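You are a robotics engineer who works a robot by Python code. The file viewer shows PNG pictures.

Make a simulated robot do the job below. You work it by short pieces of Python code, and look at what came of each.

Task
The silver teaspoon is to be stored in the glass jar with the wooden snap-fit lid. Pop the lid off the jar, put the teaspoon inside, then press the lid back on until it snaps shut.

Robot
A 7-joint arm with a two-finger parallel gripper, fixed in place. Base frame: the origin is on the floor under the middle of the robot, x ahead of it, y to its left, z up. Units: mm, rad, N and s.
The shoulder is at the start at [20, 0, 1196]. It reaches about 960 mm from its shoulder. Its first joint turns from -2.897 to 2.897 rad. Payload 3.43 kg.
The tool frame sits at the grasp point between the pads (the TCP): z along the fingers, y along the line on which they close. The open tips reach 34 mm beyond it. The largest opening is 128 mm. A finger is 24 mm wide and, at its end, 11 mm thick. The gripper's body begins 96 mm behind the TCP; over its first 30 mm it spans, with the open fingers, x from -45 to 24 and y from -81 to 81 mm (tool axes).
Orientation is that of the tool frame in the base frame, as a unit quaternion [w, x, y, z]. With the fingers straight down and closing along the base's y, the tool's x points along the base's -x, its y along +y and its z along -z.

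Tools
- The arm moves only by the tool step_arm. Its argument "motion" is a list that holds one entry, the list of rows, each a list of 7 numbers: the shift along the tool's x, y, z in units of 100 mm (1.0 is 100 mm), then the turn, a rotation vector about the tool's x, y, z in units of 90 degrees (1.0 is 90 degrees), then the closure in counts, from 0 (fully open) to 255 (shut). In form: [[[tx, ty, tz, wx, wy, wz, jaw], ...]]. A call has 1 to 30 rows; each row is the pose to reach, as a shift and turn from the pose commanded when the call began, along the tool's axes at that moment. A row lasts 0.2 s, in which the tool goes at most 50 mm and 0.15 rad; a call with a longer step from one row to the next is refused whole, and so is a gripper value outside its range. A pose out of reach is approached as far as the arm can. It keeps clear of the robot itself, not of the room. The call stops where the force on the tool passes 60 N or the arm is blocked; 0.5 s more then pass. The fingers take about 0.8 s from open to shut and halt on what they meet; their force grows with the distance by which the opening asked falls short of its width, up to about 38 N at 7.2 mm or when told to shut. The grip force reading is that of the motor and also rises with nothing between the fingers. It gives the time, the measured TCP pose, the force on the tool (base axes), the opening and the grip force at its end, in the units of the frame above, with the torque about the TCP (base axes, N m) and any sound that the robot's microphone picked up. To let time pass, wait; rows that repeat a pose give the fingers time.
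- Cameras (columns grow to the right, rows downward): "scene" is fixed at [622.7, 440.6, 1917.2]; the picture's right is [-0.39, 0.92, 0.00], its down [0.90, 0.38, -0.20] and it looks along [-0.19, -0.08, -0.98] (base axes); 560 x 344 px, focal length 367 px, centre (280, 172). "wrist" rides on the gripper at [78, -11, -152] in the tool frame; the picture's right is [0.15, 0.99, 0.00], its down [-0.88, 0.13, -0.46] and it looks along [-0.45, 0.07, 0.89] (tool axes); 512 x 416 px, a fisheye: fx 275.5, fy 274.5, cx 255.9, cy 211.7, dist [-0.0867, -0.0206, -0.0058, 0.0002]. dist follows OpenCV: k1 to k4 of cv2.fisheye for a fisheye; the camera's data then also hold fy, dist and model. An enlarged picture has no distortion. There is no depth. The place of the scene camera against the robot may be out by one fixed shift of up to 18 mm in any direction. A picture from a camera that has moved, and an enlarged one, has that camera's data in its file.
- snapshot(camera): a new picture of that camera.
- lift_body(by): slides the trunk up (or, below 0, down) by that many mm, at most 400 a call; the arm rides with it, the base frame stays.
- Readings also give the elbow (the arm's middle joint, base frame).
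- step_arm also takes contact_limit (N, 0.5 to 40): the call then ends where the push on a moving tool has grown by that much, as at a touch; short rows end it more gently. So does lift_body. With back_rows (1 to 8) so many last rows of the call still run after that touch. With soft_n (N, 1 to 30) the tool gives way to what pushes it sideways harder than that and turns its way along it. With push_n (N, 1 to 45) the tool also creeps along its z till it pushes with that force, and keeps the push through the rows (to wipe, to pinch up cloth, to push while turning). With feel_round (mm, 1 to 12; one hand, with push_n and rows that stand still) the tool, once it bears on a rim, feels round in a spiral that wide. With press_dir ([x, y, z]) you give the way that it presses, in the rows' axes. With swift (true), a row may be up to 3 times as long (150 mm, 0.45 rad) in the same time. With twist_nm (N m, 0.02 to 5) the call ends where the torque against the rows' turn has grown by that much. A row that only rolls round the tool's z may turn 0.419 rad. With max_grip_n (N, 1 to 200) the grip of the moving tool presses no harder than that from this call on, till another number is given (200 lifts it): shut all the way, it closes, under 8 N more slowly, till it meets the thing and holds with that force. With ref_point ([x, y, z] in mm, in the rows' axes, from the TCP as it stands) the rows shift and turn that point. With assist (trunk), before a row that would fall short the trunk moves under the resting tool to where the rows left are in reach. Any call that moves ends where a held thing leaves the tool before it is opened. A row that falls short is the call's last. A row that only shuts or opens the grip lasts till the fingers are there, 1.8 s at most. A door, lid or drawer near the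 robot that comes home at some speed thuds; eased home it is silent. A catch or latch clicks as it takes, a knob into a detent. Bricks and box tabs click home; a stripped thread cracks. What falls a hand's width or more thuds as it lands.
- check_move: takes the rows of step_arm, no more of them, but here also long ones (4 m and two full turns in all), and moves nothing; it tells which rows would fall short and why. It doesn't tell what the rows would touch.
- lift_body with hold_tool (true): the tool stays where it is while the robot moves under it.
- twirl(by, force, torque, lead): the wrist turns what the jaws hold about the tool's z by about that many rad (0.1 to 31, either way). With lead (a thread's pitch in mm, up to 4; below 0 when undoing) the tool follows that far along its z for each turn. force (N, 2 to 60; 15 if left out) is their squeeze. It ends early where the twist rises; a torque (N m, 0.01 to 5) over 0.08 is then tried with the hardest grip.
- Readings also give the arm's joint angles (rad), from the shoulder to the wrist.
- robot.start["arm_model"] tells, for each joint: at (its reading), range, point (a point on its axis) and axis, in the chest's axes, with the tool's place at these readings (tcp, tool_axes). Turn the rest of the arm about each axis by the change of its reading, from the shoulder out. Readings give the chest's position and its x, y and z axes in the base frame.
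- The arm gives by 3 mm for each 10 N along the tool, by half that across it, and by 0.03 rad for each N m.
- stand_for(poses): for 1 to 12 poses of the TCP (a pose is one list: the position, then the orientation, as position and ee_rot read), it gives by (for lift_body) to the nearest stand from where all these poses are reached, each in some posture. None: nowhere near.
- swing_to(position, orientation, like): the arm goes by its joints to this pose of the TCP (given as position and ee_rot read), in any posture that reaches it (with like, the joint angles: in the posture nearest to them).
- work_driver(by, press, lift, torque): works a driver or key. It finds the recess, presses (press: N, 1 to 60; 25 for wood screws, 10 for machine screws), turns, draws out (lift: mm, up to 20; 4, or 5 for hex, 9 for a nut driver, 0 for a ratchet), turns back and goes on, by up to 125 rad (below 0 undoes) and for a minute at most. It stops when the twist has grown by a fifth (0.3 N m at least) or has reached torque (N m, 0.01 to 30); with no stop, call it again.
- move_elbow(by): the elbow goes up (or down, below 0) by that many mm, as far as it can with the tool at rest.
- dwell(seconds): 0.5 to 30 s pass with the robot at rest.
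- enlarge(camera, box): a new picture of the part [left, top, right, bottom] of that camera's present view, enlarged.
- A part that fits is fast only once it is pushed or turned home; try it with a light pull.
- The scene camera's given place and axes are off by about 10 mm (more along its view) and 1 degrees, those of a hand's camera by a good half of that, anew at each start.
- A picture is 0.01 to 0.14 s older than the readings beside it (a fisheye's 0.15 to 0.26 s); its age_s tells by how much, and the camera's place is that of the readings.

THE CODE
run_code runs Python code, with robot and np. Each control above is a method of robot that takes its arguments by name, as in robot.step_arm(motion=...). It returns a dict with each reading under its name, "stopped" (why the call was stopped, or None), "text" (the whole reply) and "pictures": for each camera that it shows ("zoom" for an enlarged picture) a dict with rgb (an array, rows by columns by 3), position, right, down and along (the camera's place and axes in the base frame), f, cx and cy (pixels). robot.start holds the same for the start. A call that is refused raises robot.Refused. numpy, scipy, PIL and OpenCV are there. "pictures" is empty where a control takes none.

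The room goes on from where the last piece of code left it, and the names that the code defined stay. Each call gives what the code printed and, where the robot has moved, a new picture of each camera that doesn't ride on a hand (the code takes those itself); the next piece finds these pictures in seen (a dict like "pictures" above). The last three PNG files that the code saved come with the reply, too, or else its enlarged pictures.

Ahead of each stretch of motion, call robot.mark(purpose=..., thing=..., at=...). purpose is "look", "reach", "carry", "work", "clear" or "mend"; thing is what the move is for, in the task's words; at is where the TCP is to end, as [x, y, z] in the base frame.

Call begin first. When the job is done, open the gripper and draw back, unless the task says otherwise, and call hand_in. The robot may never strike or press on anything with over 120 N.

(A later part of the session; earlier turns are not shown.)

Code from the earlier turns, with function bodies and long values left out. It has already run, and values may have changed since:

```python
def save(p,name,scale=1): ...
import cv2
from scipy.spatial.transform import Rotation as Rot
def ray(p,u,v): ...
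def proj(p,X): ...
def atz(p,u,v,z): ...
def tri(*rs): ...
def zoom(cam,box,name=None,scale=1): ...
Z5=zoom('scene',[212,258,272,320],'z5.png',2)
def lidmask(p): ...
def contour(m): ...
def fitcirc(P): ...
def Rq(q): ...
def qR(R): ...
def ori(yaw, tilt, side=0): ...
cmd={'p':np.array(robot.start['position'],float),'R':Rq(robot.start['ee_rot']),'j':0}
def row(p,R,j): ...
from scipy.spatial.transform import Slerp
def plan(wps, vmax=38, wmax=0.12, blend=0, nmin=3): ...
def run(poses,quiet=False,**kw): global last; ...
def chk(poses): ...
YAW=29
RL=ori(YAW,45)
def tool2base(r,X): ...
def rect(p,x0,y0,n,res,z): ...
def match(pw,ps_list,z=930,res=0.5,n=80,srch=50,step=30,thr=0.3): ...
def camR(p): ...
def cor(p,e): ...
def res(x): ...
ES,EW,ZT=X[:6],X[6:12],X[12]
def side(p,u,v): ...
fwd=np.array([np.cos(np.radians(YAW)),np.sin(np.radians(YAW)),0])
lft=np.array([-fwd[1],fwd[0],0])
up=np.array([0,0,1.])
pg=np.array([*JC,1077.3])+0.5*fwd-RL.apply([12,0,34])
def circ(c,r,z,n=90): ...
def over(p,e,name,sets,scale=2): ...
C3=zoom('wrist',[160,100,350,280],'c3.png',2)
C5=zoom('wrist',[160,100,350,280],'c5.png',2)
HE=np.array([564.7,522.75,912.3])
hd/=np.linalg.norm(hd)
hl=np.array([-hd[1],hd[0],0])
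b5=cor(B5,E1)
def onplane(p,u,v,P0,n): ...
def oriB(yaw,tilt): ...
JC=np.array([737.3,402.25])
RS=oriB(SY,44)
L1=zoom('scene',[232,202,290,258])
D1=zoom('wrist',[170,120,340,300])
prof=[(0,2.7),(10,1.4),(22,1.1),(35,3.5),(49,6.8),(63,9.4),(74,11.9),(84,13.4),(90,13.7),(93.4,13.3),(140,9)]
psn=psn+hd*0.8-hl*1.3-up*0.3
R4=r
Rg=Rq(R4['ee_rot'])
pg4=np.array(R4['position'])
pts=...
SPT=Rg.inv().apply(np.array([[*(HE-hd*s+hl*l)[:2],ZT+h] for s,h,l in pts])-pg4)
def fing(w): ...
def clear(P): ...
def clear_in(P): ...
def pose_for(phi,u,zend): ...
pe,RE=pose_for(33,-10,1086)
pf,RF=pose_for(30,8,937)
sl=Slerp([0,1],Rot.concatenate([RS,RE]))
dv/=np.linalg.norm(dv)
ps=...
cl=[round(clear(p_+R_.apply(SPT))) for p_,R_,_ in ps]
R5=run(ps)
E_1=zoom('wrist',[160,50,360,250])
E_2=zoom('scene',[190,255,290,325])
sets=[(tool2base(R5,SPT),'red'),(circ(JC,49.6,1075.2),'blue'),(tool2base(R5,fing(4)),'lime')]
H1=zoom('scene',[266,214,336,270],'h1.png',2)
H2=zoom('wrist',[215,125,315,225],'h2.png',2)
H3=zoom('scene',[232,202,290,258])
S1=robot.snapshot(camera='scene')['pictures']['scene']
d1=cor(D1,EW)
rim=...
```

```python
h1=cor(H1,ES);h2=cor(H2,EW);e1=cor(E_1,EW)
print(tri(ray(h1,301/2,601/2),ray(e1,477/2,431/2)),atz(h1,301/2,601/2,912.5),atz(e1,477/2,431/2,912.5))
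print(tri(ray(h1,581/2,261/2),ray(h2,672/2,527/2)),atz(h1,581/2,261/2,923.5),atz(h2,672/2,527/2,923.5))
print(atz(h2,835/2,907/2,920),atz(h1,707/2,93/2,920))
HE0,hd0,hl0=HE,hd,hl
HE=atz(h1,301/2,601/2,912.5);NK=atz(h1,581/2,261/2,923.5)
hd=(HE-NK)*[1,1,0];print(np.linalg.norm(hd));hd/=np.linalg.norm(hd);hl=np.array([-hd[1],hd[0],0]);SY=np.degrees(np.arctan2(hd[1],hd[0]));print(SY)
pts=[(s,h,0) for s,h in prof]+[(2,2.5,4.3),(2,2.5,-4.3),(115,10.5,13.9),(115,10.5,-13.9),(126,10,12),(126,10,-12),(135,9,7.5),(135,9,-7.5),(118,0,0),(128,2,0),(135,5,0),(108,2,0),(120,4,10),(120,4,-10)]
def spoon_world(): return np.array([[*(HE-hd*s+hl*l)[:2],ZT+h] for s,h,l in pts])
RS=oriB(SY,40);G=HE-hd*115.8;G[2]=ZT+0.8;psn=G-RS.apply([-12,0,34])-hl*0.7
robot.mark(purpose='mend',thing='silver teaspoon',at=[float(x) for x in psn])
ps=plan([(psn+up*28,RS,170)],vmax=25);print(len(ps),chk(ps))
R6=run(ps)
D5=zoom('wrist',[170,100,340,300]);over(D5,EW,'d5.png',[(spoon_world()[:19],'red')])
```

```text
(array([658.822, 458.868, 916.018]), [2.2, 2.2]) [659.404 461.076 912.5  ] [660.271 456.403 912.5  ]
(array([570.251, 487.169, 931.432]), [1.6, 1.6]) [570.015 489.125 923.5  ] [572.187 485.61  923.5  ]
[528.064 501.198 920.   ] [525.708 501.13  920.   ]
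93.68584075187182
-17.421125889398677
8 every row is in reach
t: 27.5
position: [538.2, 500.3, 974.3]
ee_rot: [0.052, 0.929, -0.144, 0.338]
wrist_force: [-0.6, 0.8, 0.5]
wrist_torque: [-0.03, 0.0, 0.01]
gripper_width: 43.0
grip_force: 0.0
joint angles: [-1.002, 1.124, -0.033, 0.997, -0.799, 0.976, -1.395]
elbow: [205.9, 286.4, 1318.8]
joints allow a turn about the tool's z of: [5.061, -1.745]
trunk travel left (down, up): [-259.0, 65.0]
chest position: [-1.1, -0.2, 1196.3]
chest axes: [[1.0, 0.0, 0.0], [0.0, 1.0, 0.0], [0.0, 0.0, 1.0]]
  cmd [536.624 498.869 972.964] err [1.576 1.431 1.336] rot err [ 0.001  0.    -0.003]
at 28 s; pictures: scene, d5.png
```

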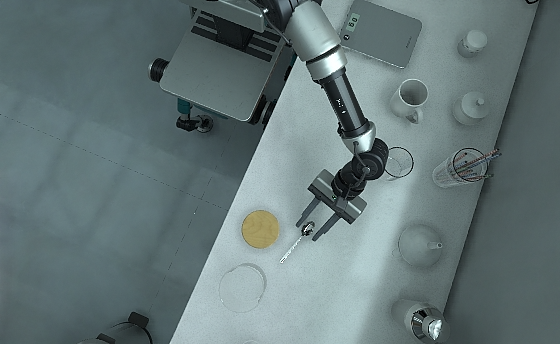

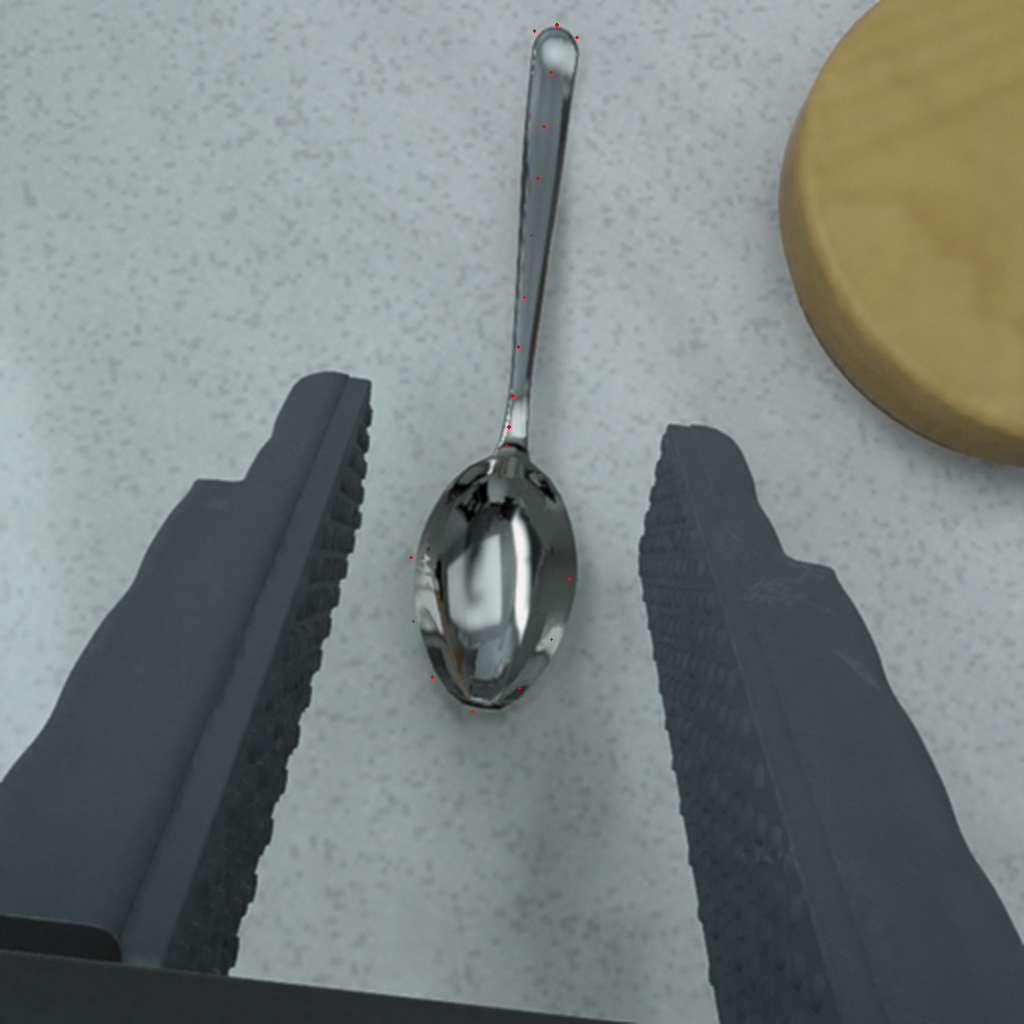

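```python
psn=psn-hl*1.7-hd*0.7-up*1.1
robot.mark(purpose='mend',thing='silver teaspoon',at=[float(x) for x in psn])
r=run(plan([(psn,RS,175)],vmax=8),contact_limit=3)
psn=cmd['p'].copy();RS=cmd['R']
R7=run([(psn,RS,255)]*2,max_grip_n=12)
D6=zoom('wrist',[170,100,340,300]);over(D6,EW,'d6.png',[(spoon_world()[:19],'red')])
SPT=Rq(R7['ee_rot']).inv().apply(spoon_world()-np.array(R7['position']));SPT[:,1]-=SPT[:11,1].mean()
if 22<R7['gripper_width']<31:
    R8=run([(psn+up*h,RS,255) for h in (3,9,16,20)])
    D7=zoom('wrist',[170,100,340,300]);over(D7,EW,'d7.png',[(tool2base(R8,SPT[:19]),'red')])
```

```text
t: 29.4
position: [535.2, 497.4, 943.4]
ee_rot: [0.05, 0.929, -0.144, 0.338]
wrist_force: [-0.4, 0.1, -0.6]
wrist_torque: [0.01, 0.01, 0.01]
gripper_width: 39.9
grip_force: 0.0
joint angles: [-1.007, 1.168, -0.044, 1.0, -0.812, 0.941, -1.354]
elbow: [204.1, 292.8, 1303.8]
joints allow a turn about the tool's z of: [5.061, -1.745]
trunk travel left (down, up): [-259.0, 65.0]
chest position: [-1.1, -0.2, 1196.3]
chest axes: [[1.0, 0.0, 0.0], [0.0, 1.0, 0.0], [0.0, 0.0, 1.0]]
  cmd [535.448 497.456 943.864] err [-0.248 -0.056 -0.464] rot err [ 0.005 -0.    -0.002]
t: 30.8
position: [535.3, 497.3, 943.3]
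ee_rot: [0.05, 0.929, -0.144, 0.338]
wrist_force: [-0.2, -0.6, 0.3]
mean force: [-0.17, -0.04, 0.02]
wrist_torque: [0.0, -0.01, 0.02]
gripper_width: 27.9
grip_force: 9.3
joint angles: [-1.007, 1.168, -0.044, 1.0, -0.812, 0.941, -1.354]
elbow: [204.1, 292.8, 1303.8]
joints allow a turn about the tool's z of: [5.061, -1.745]
trunk travel left (down, up): [-259.0, 65.0]
chest position: [-1.1, -0.2, 1196.3]
chest axes: [[1.0, 0.0, 0.0], [0.0, 1.0, 0.0], [0.0, 0.0, 1.0]]
  cmd [535.448 497.456 943.864] err [-0.148 -0.156 -0.564] rot err [ 0.005 -0.    -0.002]
t: 32.0
position: [534.8, 498.4, 963.2]
ee_rot: [0.051, 0.929, -0.145, 0.338]
wrist_force: [-0.2, 0.1, 0.3]
wrist_torque: [0.03, 0.02, -0.01]
gripper_width: 27.9
grip_force: 9.8
joint angles: [-1.004, 1.133, -0.038, 1.011, -0.805, 0.958, -1.374]
elbow: [204.1, 285.7, 1318.0]
joints allow a turn about the tool's z of: [5.061, -1.745]
trunk travel left (down, up): [-259.0, 65.0]
chest position: [-1.1, -0.2, 1196.3]
chest axes: [[1.0, 0.0, 0.0], [0.0, 1.0, 0.0], [0.0, 0.0, 1.0]]
  cmd [535.448 497.456 963.864] err [-0.648  0.944 -0.664] rot err [ 0.003 -0.    -0.004]
at 32 s; pictures: scene, d6.png, d7.png
```

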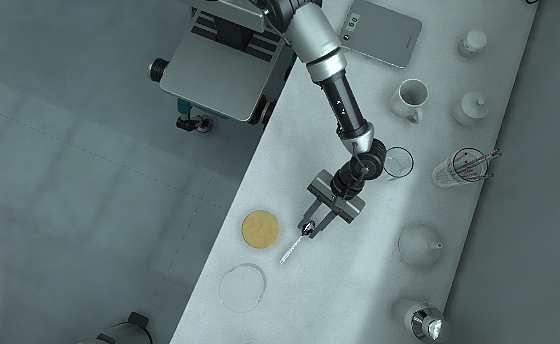

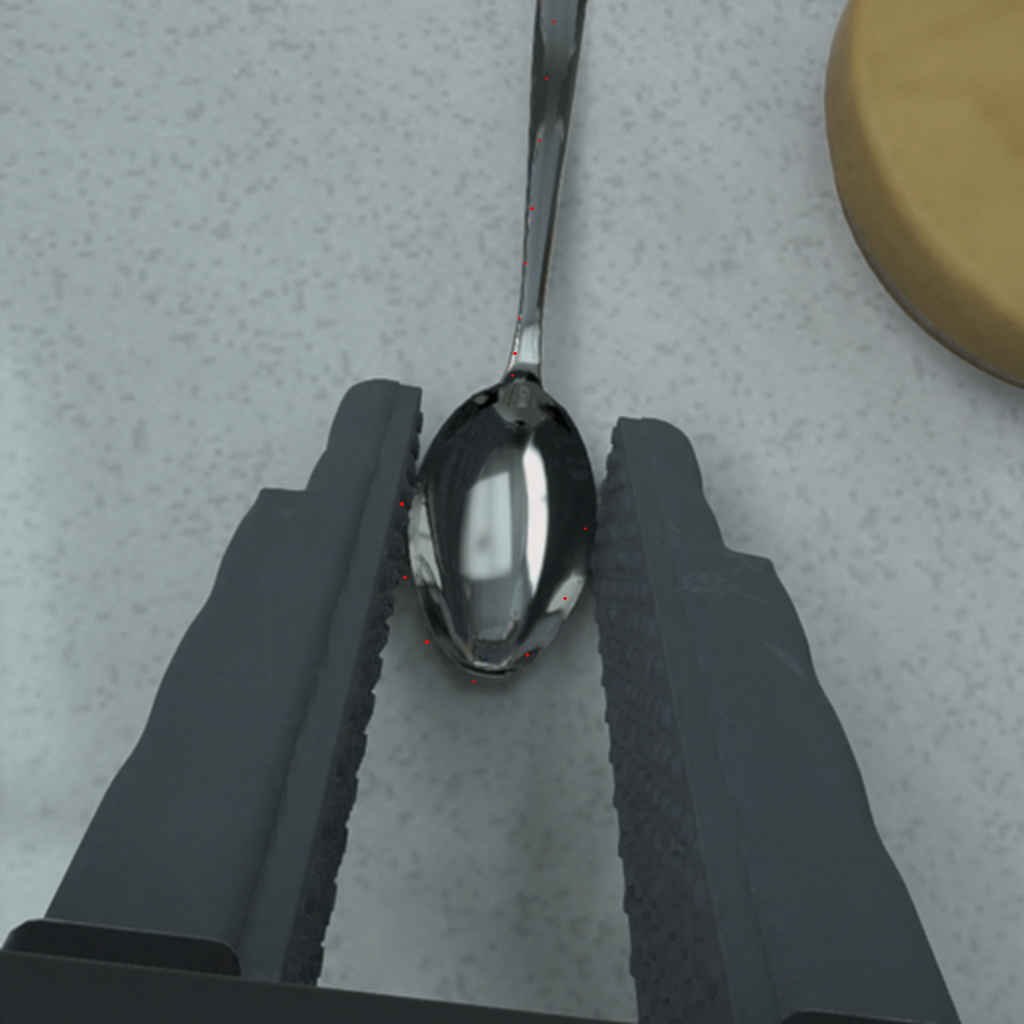

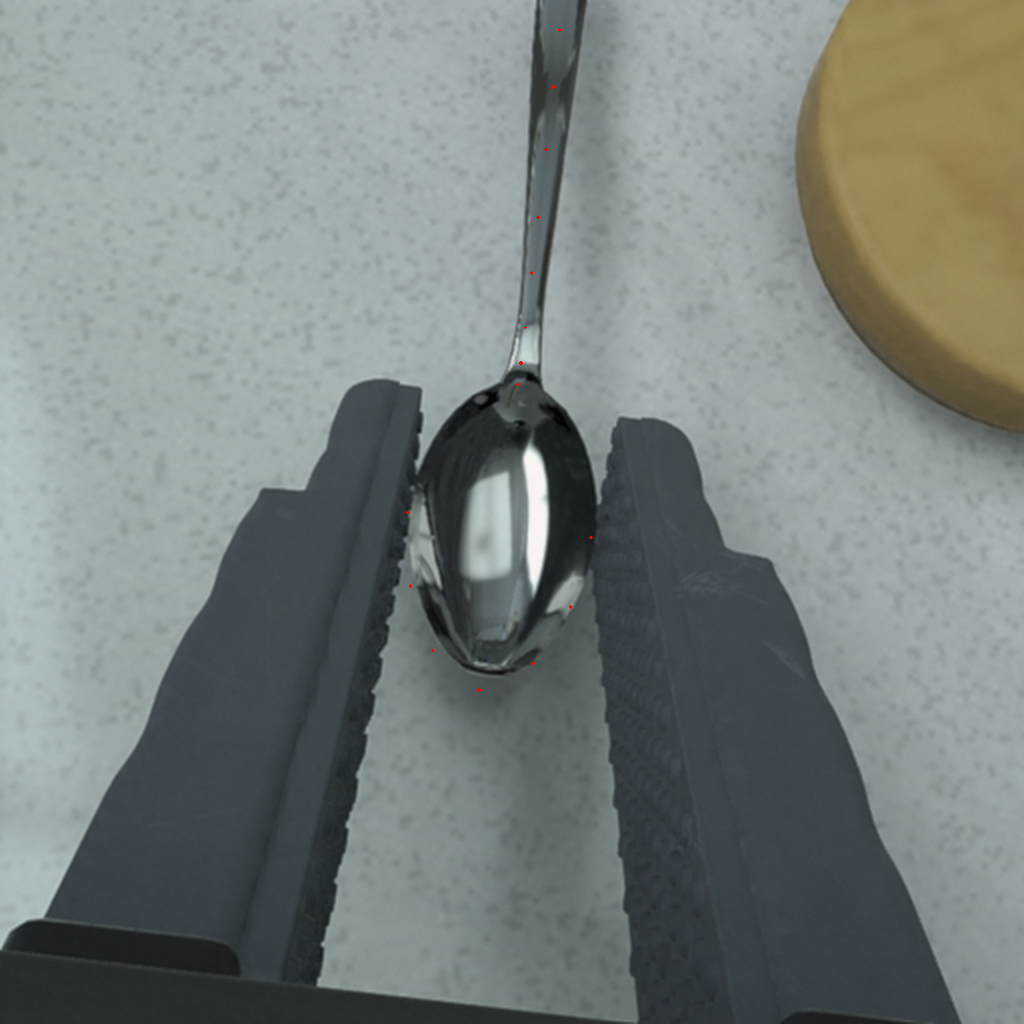

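```python
for phi in (28,29,30,31):
    for zend in (912,915,920):
        best=max(((min(clear_in(p+R.apply(SPT)),clear_in(p+R.apply(fing(33)))),u) for u in np.arange(-30,30,0.5) for p,R in [pose_for(phi,u,zend)]))
        p,R=pose_for(phi,best[1],zend);wr=p-R.apply([0,0,251])
        print(phi,zend,np.round(best,1),'wrist dist',round(np.linalg.norm(wr-[19,0,1196.3])))
pe,RE=pose_for(34,-15,1086);pf,RF=pose_for(30,-6,915)
print('entry wrist',np.linalg.norm(pe-RE.apply([0,0,251])-[19,0,1196.3]))
sl=Slerp([0,1],Rot.concatenate([RS,RE]))
dv=(psn-pe)*[1,1,0];dv/=np.linalg.norm(dv)
ps=plan([(psn+up*70,sl(0.05),255),(pe+dv*95+up*5,sl(0.78),255),(pe+dv*25+up*16,sl(0.97),255),(pe,RE,255)],vmax=26,wmax=0.125,blend=0.8)
print(len(ps),chk(ps))
cl=[round(clear(p_+R_.apply(SPT))) for p_,R_,_ in ps];print(cl)
assert min(cl)>12 and 'every row' in chk(ps)
robot.mark(purpose='carry',thing='silver teaspoon',at=[float(x) for x in pf])
R9=run(ps)
E_3=zoom('wrist',[150,40,370,260]);E_4=zoom('scene',[190,255,290,325])
sets=[(tool2base(R9,SPT[:19]),'red'),(circ(JC,49.6,1075.2),'blue')]
over(E_3,EW,'e1.png',sets);over(E_4,ES,'e2.png',sets+[(tool2base(R9,fing(28)),'lime')])
```

```text
28 912 [  2.1 -13. ] wrist dist 716
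28 915 [  2.8 -13.5] wrist dist 716
28 920 [  3.7 -15. ] wrist dist 715
29 912 [  1.9 -10.5] wrist dist 712
29 915 [  2.3 -11.5] wrist dist 712
29 920 [  3.5 -12.5] wrist dist 711
30 912 [ 1.5 -8. ] wrist dist 709
30 915 [ 2.2 -9. ] wrist dist 708
30 920 [  3.1 -10.5] wrist dist 707
31 912 [ 1. -6.] wrist dist 704
31 915 [ 1.8 -6.5] wrist dist 704
31 920 [ 2.9 -8. ] wrist dist 703
entry wrist 712.8625546562403
24 every row is in reach
[47, 46, 43, 38, 33, 30, 28, 27, 28, 29, 30, 32, 33, 33, 33, 34, 36, 36, 32, 26, 25, 26, 30, 34]
t: 37.2
position: [729.0, 397.9, 1219.5]
ee_rot: [0.283, -0.238, 0.926, 0.07]
wrist_force: [0.0, 0.2, -1.3]
wrist_torque: [0.01, 0.01, 0.03]
gripper_width: 27.8
grip_force: 10.3
joint angles: [-0.508, 1.068, 0.035, 0.349, -0.045, 1.133, 0.017]
elbow: [307.6, 164.0, 1338.1]
joints allow a turn about the tool's z of: [2.967, -2.967]
trunk travel left (down, up): [-259.0, 65.0]
chest position: [-1.0, -0.2, 1196.3]
chest axes: [[1.0, 0.0, -0.0001], [0.0, 1.0, -0.0001], [0.0001, 0.0001, 1.0]]
  cmd [ 730.052  398.232 1218.564] err [-1.052 -0.332  0.936] rot err [-0.005 -0.001 -0.005]
at 37 s; pictures: scene, e1.png, e2.png
```

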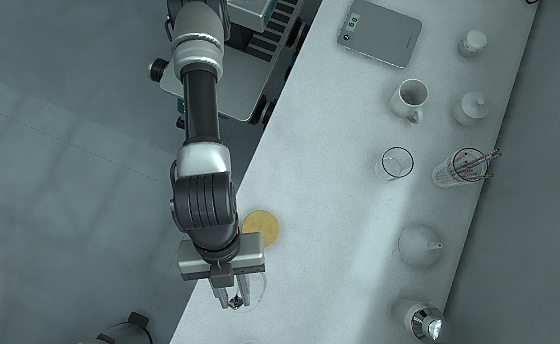

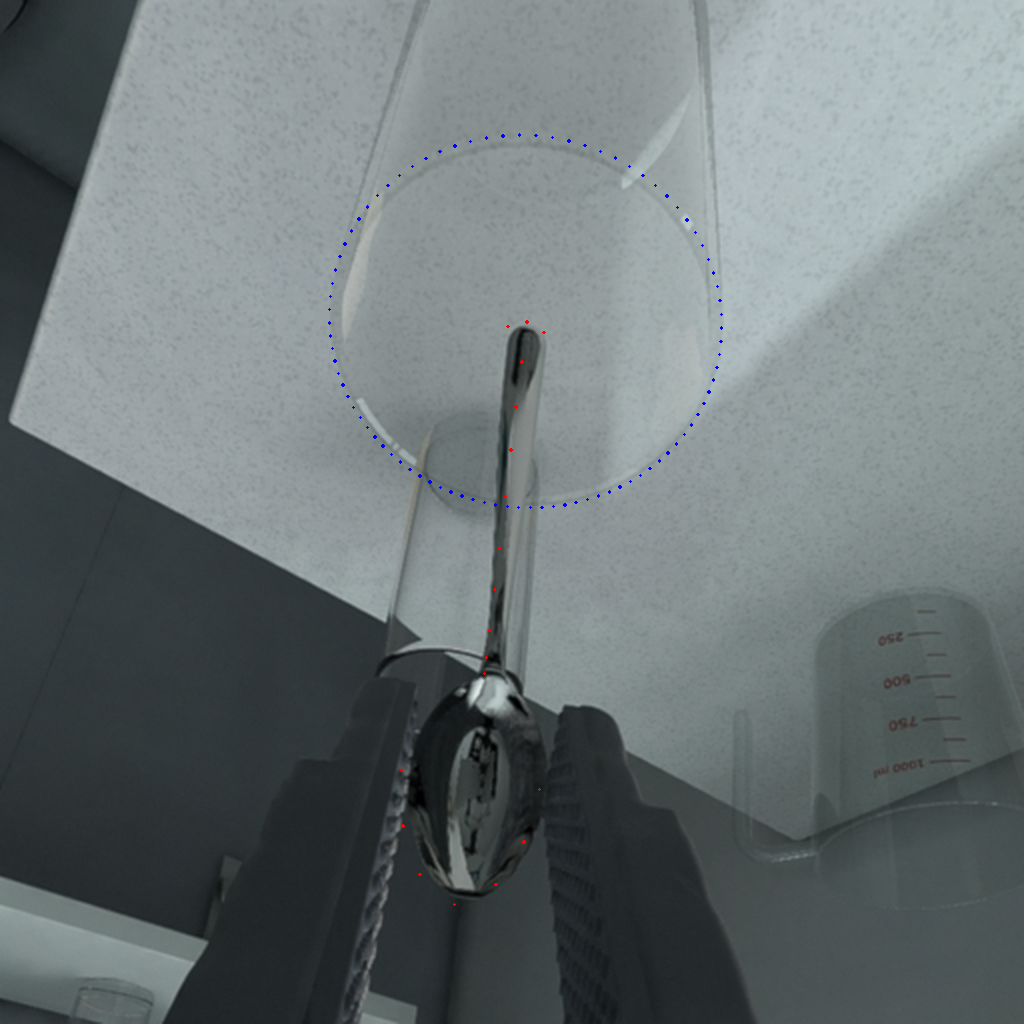

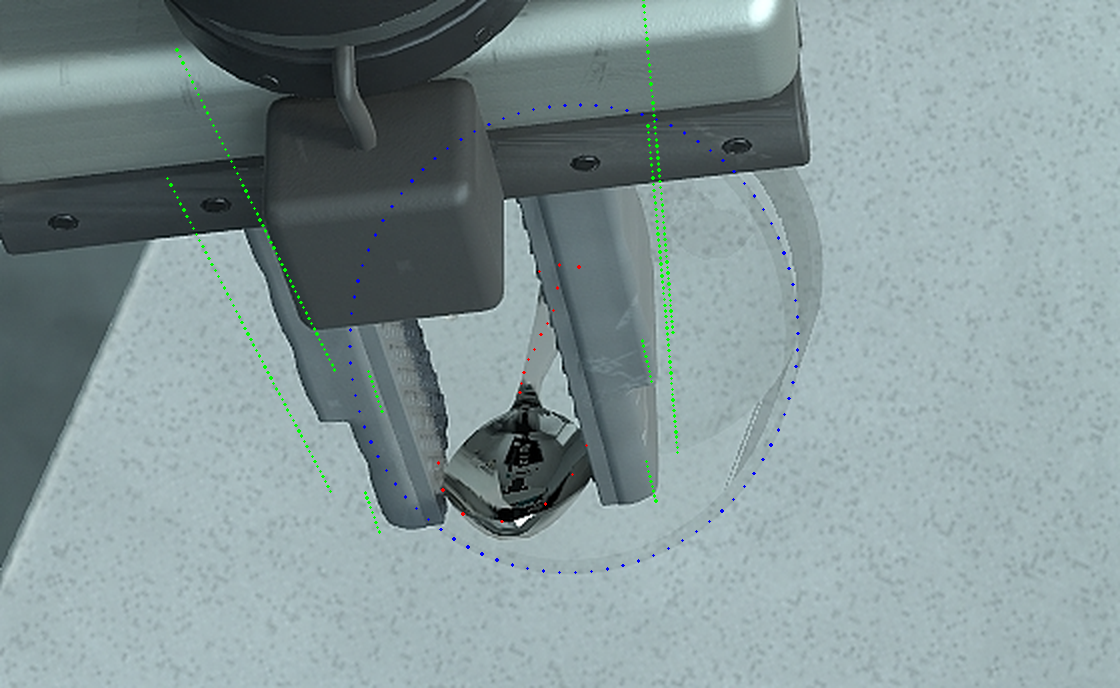

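```python
p1,Ra=pose_for(31.5,-15,975);p2,Rb=pose_for(30,-12.5,935);pf,RF=pose_for(30,-9.8,914.5)
ps=plan([(p1,Ra,255),(p2,Rb,255)],vmax=20,blend=0.6);print(len(ps),chk(ps))
print([(round(clear_in(p_+R_.apply(SPT))),round(clear_in(p_+R_.apply(fing(28))))) for p_,R_,_ in ps])
robot.mark(purpose='carry',thing='silver teaspoon',at=[float(x) for x in pf])
r=run(ps)
if not r['stopped']:
    r=run(plan([(pf,RF,255)],vmax=5),contact_limit=2)
R10=r
print(clear_in(tool2base(r,fing(28))),clear_in(tool2base(r,fing(33))),tool2base(r,SPT[0]))
E_5=zoom('wrist',[150,30,380,300]);E_6=zoom('scene',[190,255,290,325])
sets=[(tool2base(r,SPT[:11]),'red'),(circ(JC,49.6,1075.2),'blue')]
over(E_5,EW,'e1.png',sets+[(circ(JC,46.8,914),'blue')]);over(E_6,ES,'e2.png',sets)
```

```text
10 every row is in reach
[(32, 104), (32, 92), (32, 73), (32, 55), (32, 38), (32, 24), (23, 12), (17, 8), (16, 7), (15, 7)]
t: 39.7
position: [739.0, 404.5, 1067.1]
ee_rot: [0.252, -0.241, 0.935, 0.066]
wrist_force: [-0.3, -0.6, 0.0]
wrist_torque: [0.01, 0.02, 0.01]
gripper_width: 27.8
grip_force: 9.2
joint angles: [-0.503, 1.185, 0.037, 0.525, -0.044, 0.904, 0.021]
elbow: [323.9, 170.4, 1298.5]
joints allow a turn about the tool's z of: [3.142, -3.142]
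trunk travel left (down, up): [-259.0, 65.0]
chest position: [-1.1, -0.2, 1196.3]
chest axes: [[1.0, 0.0, 0.0], [0.0, 1.0, 0.0], [0.0, 0.0, 1.0]]
  cmd [ 740.312  403.92  1066.773] err [-1.312  0.58   0.327] rot err [ 0.003 -0.002 -0.001]
t: 41.4
position: [742.7, 405.1, 1048.7]
ee_rot: [0.252, -0.241, 0.935, 0.066]
wrist_force: [0.1, 0.2, 1.6]
wrist_torque: [0.03, -0.03, 0.01]
gripper_width: 28.0
grip_force: 10.1
joint angles: [-0.503, 1.222, 0.037, 0.508, -0.045, 0.883, 0.021]
elbow: [326.4, 171.3, 1284.6]
joints allow a turn about the tool's z of: [3.142, -3.142]
trunk travel left (down, up): [-259.0, 65.0]
chest position: [-1.2, -0.2, 1196.3]
chest axes: [[1.0, 0.0, 0.0001], [0.0, 1.0, 0.0], [-0.0001, 0.0, 1.0]]
  cmd [ 742.673  405.229 1046.273] err [ 0.027 -0.129  2.427] rot err [ 0.003 -0.002 -0.001]
4.086985851756792 2.1489225655580326 [729.062 397.751 916.873]
at 41 s; pictures: scene, e1.png, e2.png
```

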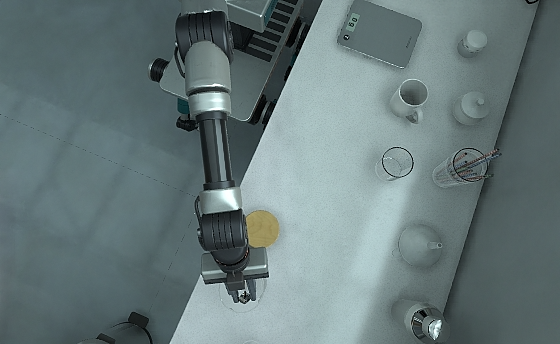

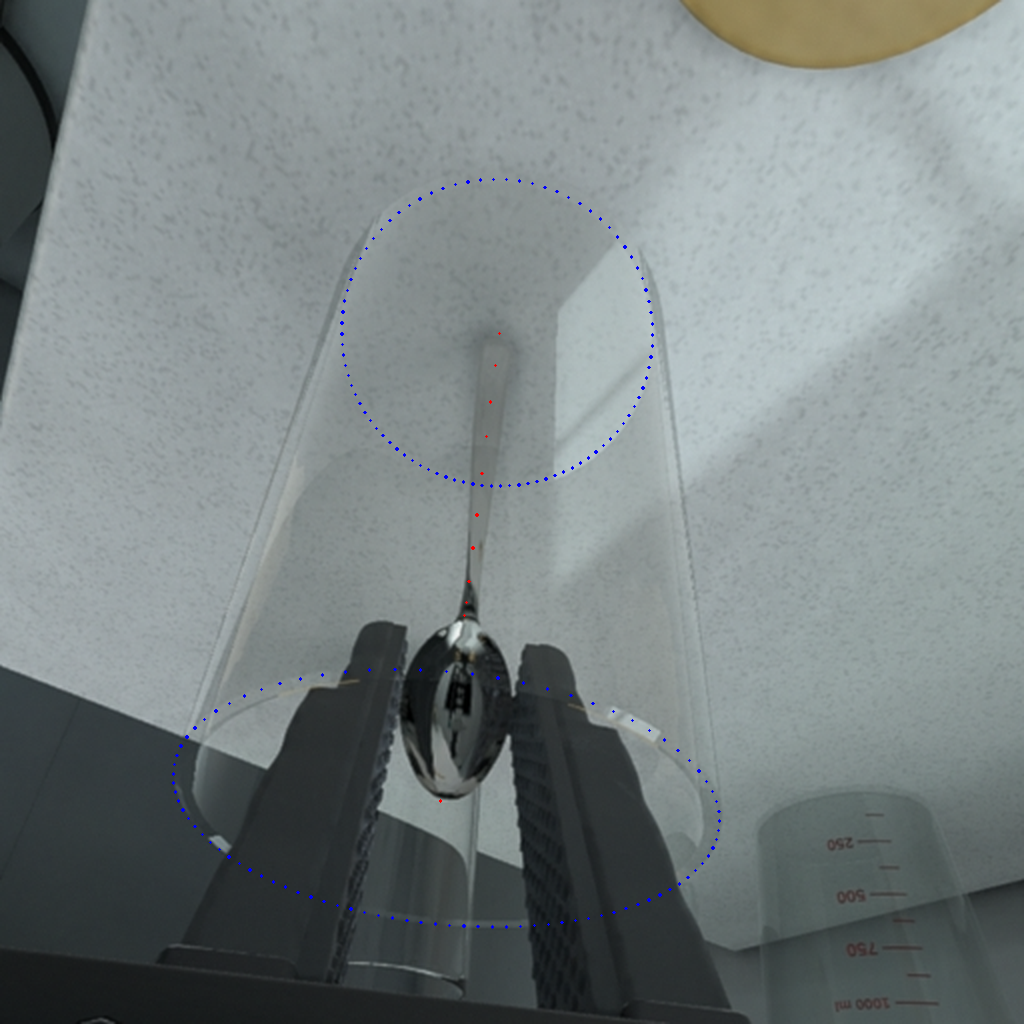

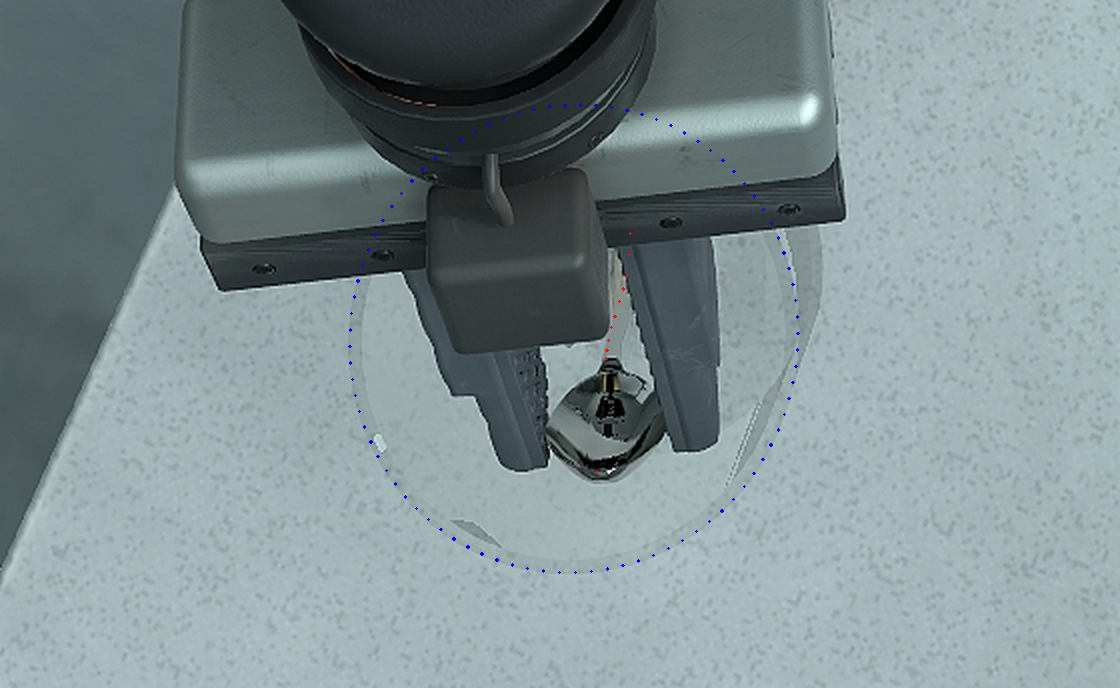

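```python
po=pf+up*84-fwd*24;RO=ori(YAW,33)
robot.mark(purpose='clear',thing='silver teaspoon',at=[float(x) for x in po])
r=run([(pf,RF,188)]*3)
E_7=zoom('wrist',[150,30,380,300],'e0.png',2)
ps=plan([(po,RO,188)],vmax=20)
print([round(clear_in(p_+R_.apply(fing(34))),1) for p_,R_,_ in ps],chk(ps))
assert r['gripper_width']>31
r=run(ps)
E_5=zoom('wrist',[150,30,380,300]);E_6=zoom('scene',[190,255,290,325])
sets=[(circ(JC,49.6,1075.2),'blue')]
over(E_5,EW,'e1.png',sets+[(circ(JC,46.8,916),'blue')]);over(E_6,ES,'e2.png',sets)
```

```text
t: 42.4
position: [742.8, 405.9, 1046.1]
ee_rot: [0.252, -0.241, 0.935, 0.066]
wrist_force: [-1.0, -1.2, -0.3]
mean force: [-0.1, -0.13, 0.22]
wrist_torque: [0.0, -0.02, 0.01]
gripper_width: 34.1
grip_force: 0.0
joint angles: [-0.503, 1.222, 0.037, 0.513, -0.045, 0.88, 0.021]
elbow: [326.4, 169.5, 1284.0]
joints allow a turn about the tool's z of: [3.142, -3.142]
trunk travel left (down, up): [-259.0, 65.0]
chest position: [-1.1, -0.2, 1196.3]
chest axes: [[1.0, 0.0, 0.0], [0.0, 1.0, 0.0], [0.0, 0.0, 1.0]]
  cmd [ 742.673  405.229 1046.273] err [ 0.127  0.671 -0.173] rot err [ 0.003 -0.002 -0.001]
[2.3, 4.4, 7.5, 10.6, 17.8, 22.1, 25.9] every row is in reach
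t: 44.2
position: [720.6, 393.2, 1130.0]
ee_rot: [0.277, -0.24, 0.928, 0.07]
wrist_force: [0.3, 0.3, -0.4]
wrist_torque: [0.01, -0.02, -0.02]
gripper_width: 34.1
grip_force: 0.1
joint angles: [-0.503, 0.962, 0.033, 0.803, -0.049, 0.798, 0.031]
elbow: [295.7, 153.7, 1371.3]
joints allow a turn about the tool's z of: [3.316, -3.316]
trunk travel left (down, up): [-259.0, 65.0]
chest position: [-1.2, -0.3, 1196.3]
chest axes: [[1.0, 0.0, 0.0001], [0.0, 1.0, 0.0001], [-0.0001, -0.0001, 1.0]]
  cmd [ 721.683  393.593 1130.273] err [-1.083 -0.393 -0.273] rot err [-0.001 -0.004 -0.001]
at 44 s; pictures: scene, e0.png, e1.png, e2.png
```

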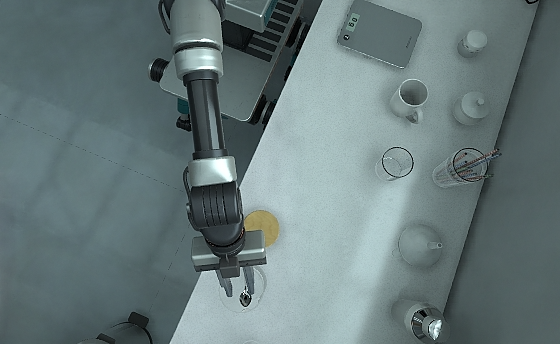

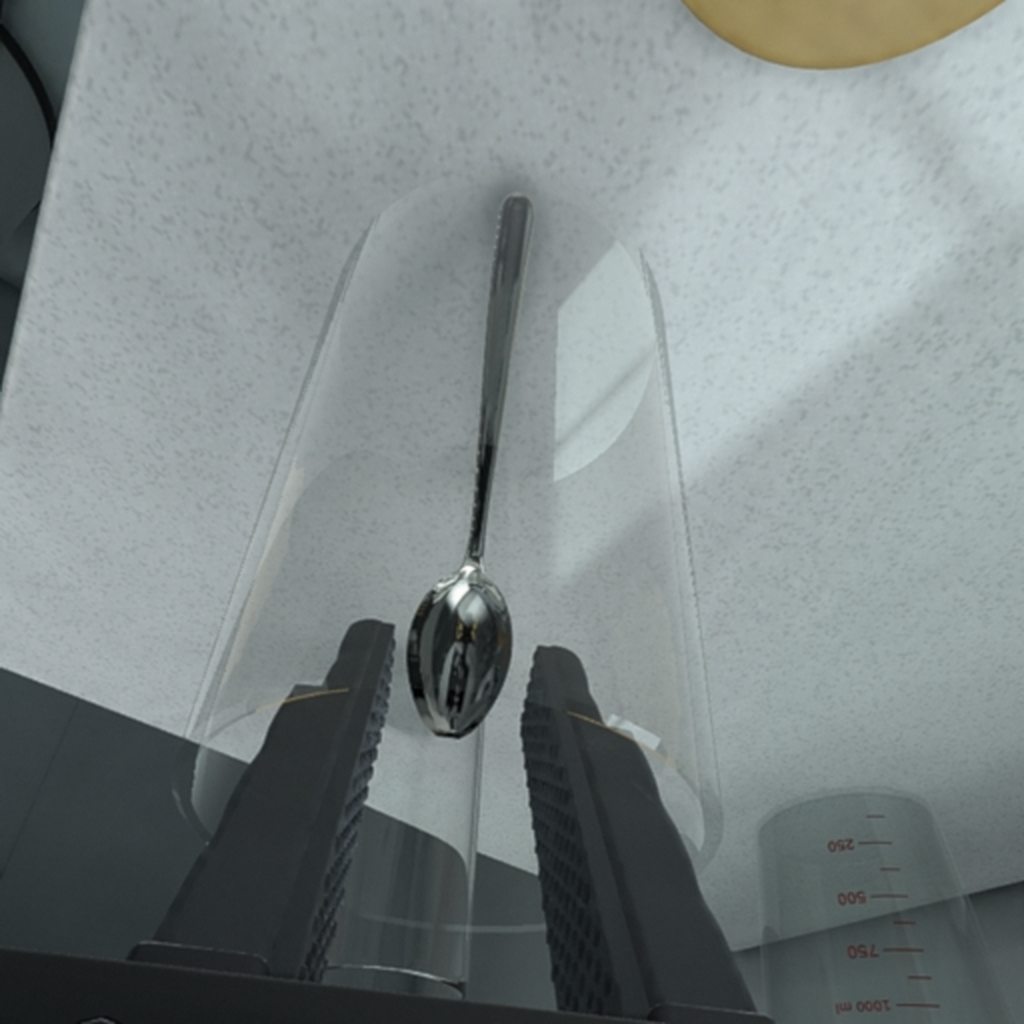

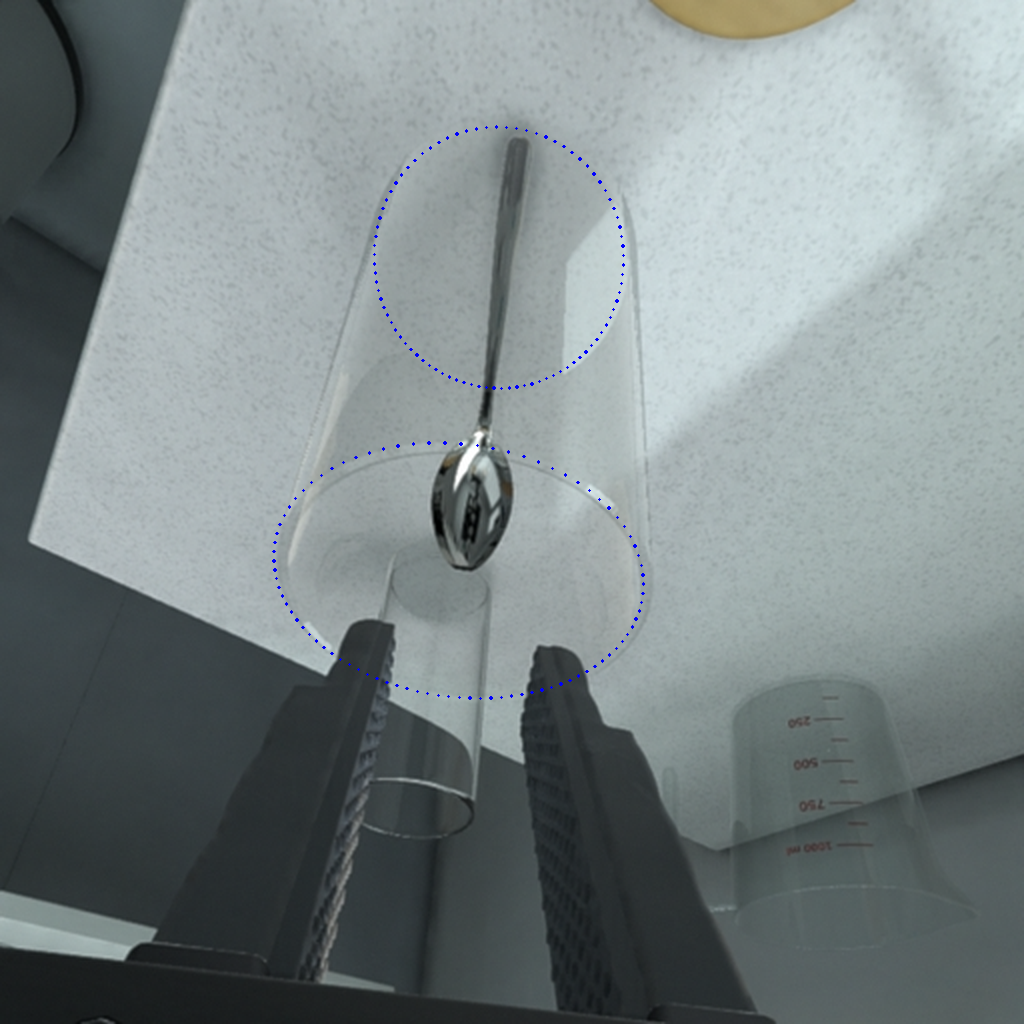

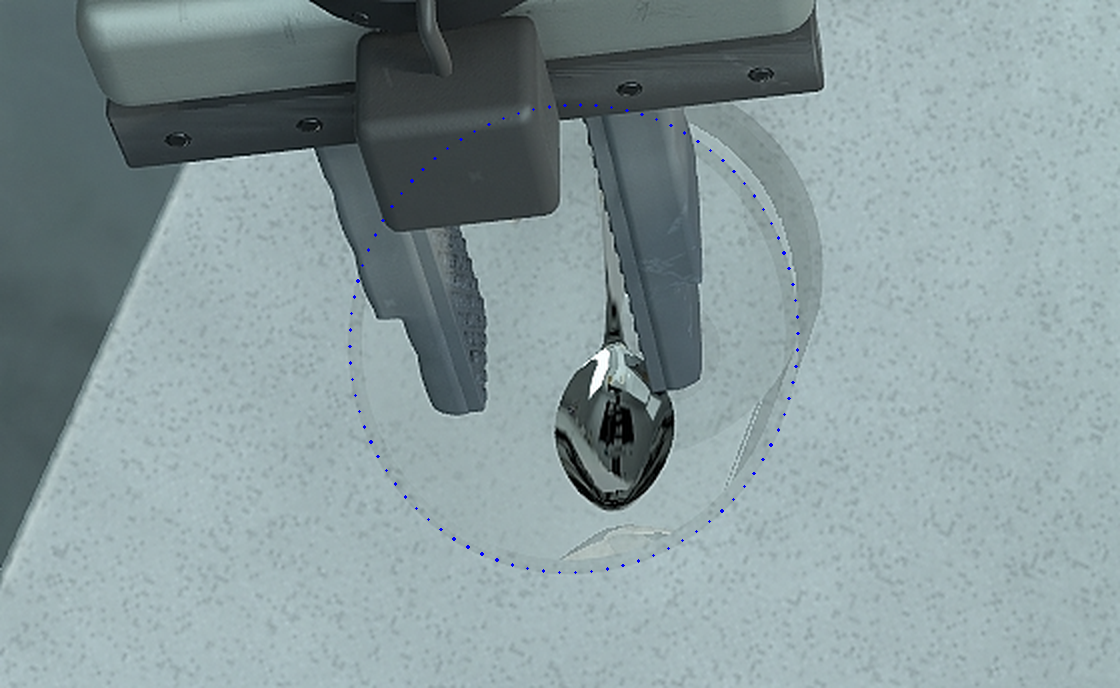

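```python
pl2=np.array([585.4,372.3,954.4])
robot.mark(purpose='reach',thing='wooden lid',at=[float(x) for x in pl2])
ps=plan([(np.array([622,372,1118.]),ori(YAW,41),60),(pl2+up*60,RL,16),(pl2,RL,22)],vmax=32,blend=0.6)
print([round(clear(p_+R_.apply(fing(128*(1-j_/255)))),1) for p_,R_,j_ in ps],chk(ps))
R11=run(ps,max_grip_n=200)
G1=zoom('wrist',[160,100,350,280],'g1.png',2);G2=zoom('scene',[212,258,272,320]);over(G2,ES,'g2.png',[(circ(JC,49.6,1075.2),'blue')])
def lid_in_tool(p):
    # lid's centre from its outline, against the picture of the first grasp
    q=dict(cor(C3,EW));c=contour(lidmask(p))+0.5;m=c.mean(0)
    far=c[(c[:,1]-m[1])>0.14*(c[:,0]-m[0])+45]
    return fitcirc(np.array([atz(q,u,v,1089) for u,v in far[::3]])),cv2.boundingRect(c.astype(np.float32))
for p in (C3,C5,G1): print(lid_in_tool(p))
```

```text
[20.3, 16.8, 25.2, 36.5, 44.2, 52.1, 59.7, 65.9, 67.5, 67.6, 67.5] every row is in reach
t: 47.1
position: [583.6, 372.3, 956.4]
ee_rot: [0.371, -0.231, 0.894, 0.099]
wrist_force: [0.5, 0.5, -0.4]
wrist_torque: [-0.01, -0.01, 0.04]
gripper_width: 116.6
grip_force: 0.1
joint angles: [-0.752, 0.831, -0.182, 1.784, -0.04, -0.246, 0.223]
elbow: [237.5, 194.9, 1413.1]
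joints allow a turn about the tool's z of: [5.236, -5.411]
trunk travel left (down, up): [-259.0, 65.0]
chest position: [-1.1, -0.2, 1196.3]
chest axes: [[1.0, 0.0, 0.0], [0.0, 1.0, 0.0], [0.0, 0.0, 1.0]]
  cmd [585.4 372.3 954.4] err [-1.8  0.   2. ] rot err [0.006 0.    0.002]
((array([739.023, 405.724]), np.float64(48.71472218358543), np.float64(0.2939408635156178)), (78, 113, 362, 212))
((array([738.65 , 405.514]), np.float64(48.56834529699844), np.float64(0.26142138361917494)), (78, 113, 361, 211))
((array([736.877, 403.038]), np.float64(48.05778804380697), np.float64(0.2543717310354703)), (75, 112, 357, 209))
at 47 s; pictures: scene, g1.png, g2.png
```

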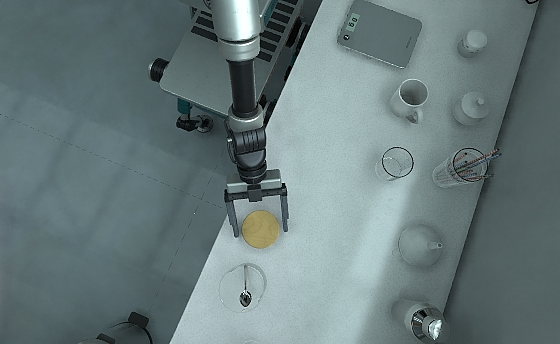

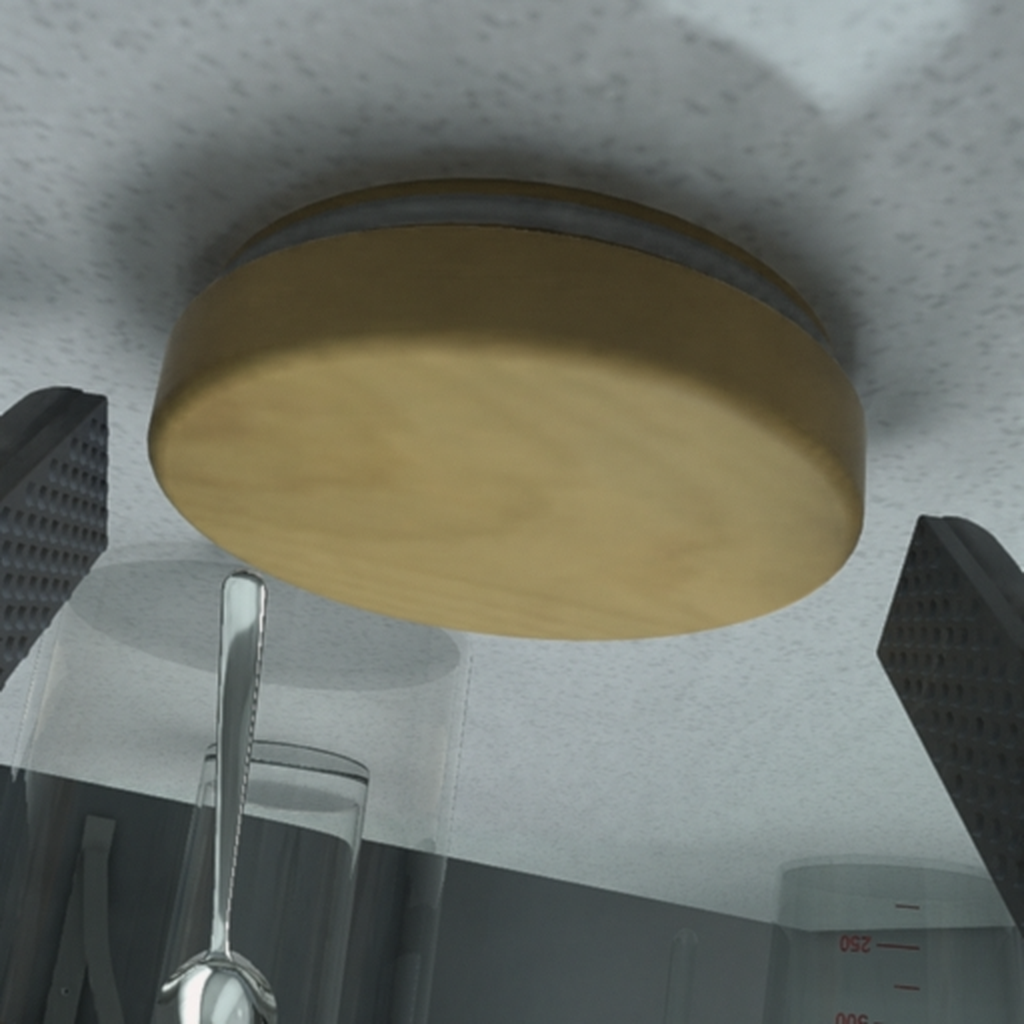

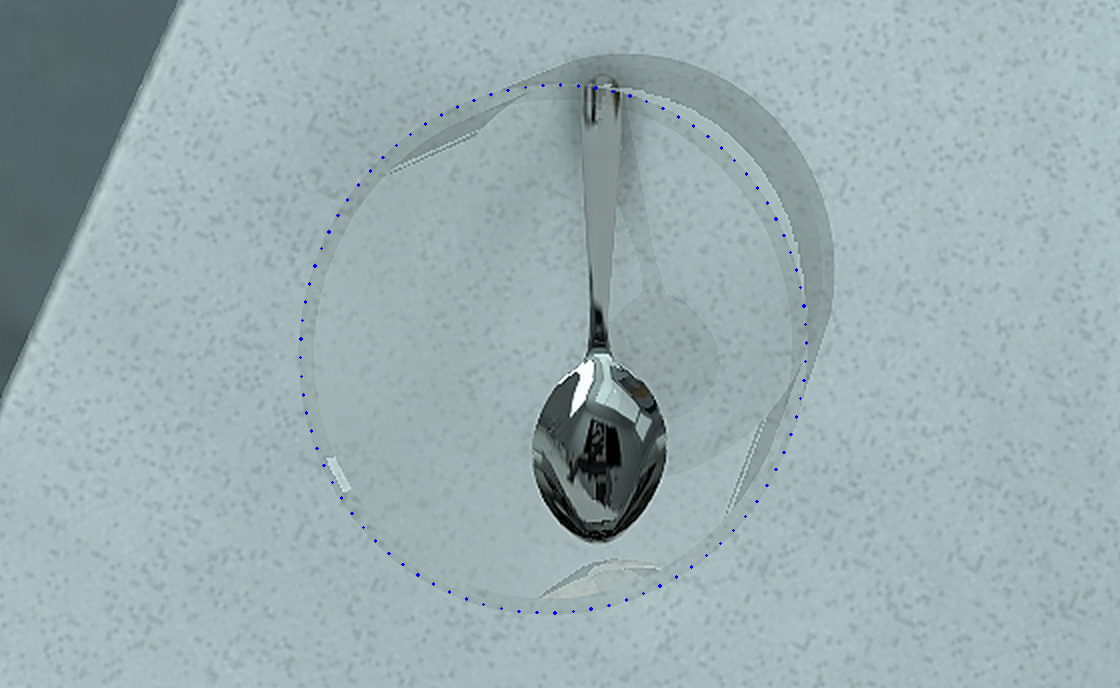

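```python
pl3=pl2+fwd*1.4-up*1.4-lft*0.8
R12=run([(pl3,RL,j) for j in (32,46,58,70,100,100,100)])
G3=zoom('wrist',[160,100,350,280]);print(lid_in_tool(G3))
G4=zoom('scene',[232,202,290,258])
def lidfit(p,z):
    P=np.array([atz(cor(p,ES),u,v,z) for u,v in contour(lidmask(p))[::3]+0.5]);k=np.ones(len(P),bool)
    for _ in range(6):
        c,r_,s=fitcirc(P[k]);k=np.hypot(*(P[:,:2]-c).T)-r_>-max(1.2*s,0.3)
    return c,r_,s
print(lidfit(G4,933))
assert 96<R12['gripper_width']<101
pj=pg+np.array([0.0,0.2,0])
robot.mark(purpose='carry',thing='wooden lid',at=[float(x) for x in pj])
b=pl3.copy();b[2]=pj[2]+32
ps=plan([(b,RL,100),(pj+up*32,RL,100),(pj+up*15,RL,100)],vmax=28,blend=0.55)
print([(round(np.linalg.norm((p_-pj)[:2])),round(p_[2]-pj[2])) for p_,_,_ in ps],chk(ps))
R13=run(ps)
G5=zoom('wrist',[160,100,350,280]);print(lid_in_tool(G5));G6=zoom('scene',[212,258,272,320]);print(lidfit(G6,R13['position'][2]-21.5),JC,lidfit(Z5,1088.2))
sets=[(circ(JC,49.6,1075.2),'blue')]
over(G5,EW,'g1.png',sets);over(G6,ES,'g2.png',sets)
```

```text
t: 49.3
position: [585.1, 372.8, 953.6]
ee_rot: [0.372, -0.231, 0.894, 0.095]
wrist_force: [0.7, 0.5, 1.0]
mean force: [-0.04, 0.02, 0.42]
wrist_torque: [0.1, 0.01, 0.01]
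gripper_width: 98.4
grip_force: 33.3
joint angles: [-0.759, 0.838, -0.19, 1.775, -0.035, -0.243, 0.222]
elbow: [236.6, 195.2, 1409.6]
joints allow a turn about the tool's z of: [5.236, -5.411]
trunk travel left (down, up): [-259.0, 65.0]
chest position: [-1.2, -0.2, 1196.3]
chest axes: [[1.0, 0.0, 0.0001], [0.0, 1.0, 0.0], [-0.0001, 0.0, 1.0]]
  cmd [587.012 372.279 953.   ] err [-1.912  0.521  0.6  ] rot err [-0.    -0.003 -0.001]
((array([738.754, 405.92 ]), np.float64(49.31541006307165), np.float64(0.24926540128042737)), (78, 116, 361, 209))
(array([598.19 , 381.567]), np.float64(49.679893025123896), np.float64(0.13915129448781366))
[(139, -148), (139, -130), (139, -104), (139, -77), (139, -51), (139, -24), (139, 2), (135, 24), (115, 32), (89, 32), (63, 32), (36, 32), (12, 29), (3, 21), (0, 15)] every row is in reach
t: 52.7
position: [724.7, 394.8, 1123.2]
ee_rot: [0.371, -0.23, 0.895, 0.098]
wrist_force: [1.1, -0.6, -1.6]
wrist_torque: [0.0, 0.03, 0.0]
gripper_width: 98.4
grip_force: 33.4
joint angles: [-0.503, 0.848, 0.017, 1.127, -0.038, 0.379, 0.035]
elbow: [280.6, 141.8, 1409.8]
joints allow a turn about the tool's z of: [3.665, -3.665]
trunk travel left (down, up): [-259.0, 65.0]
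chest position: [-1.0, -0.1, 1196.3]
chest axes: [[1.0, 0.0, -0.0002], [0.0, 1.0, -0.0001], [0.0002, 0.0001, 1.0]]
  cmd [ 724.531  394.501 1124.827] err [ 0.169  0.299 -1.627] rot err [ 0.005  0.001 -0.001]
((array([739.275, 406.192]), np.float64(49.283886319774176), np.float64(0.2881550867974198)), (78, 115, 362, 211))
(array([737.304, 402.83 ]), np.float64(49.914289666289285), np.float64(0.16432127263144047)) [737.3  402.25] (array([737.924, 401.744]), np.float64(49.88027044856059), np.float64(0.17480033589654184))
at 53 s; pictures: scene, g1.png, g2.png
```

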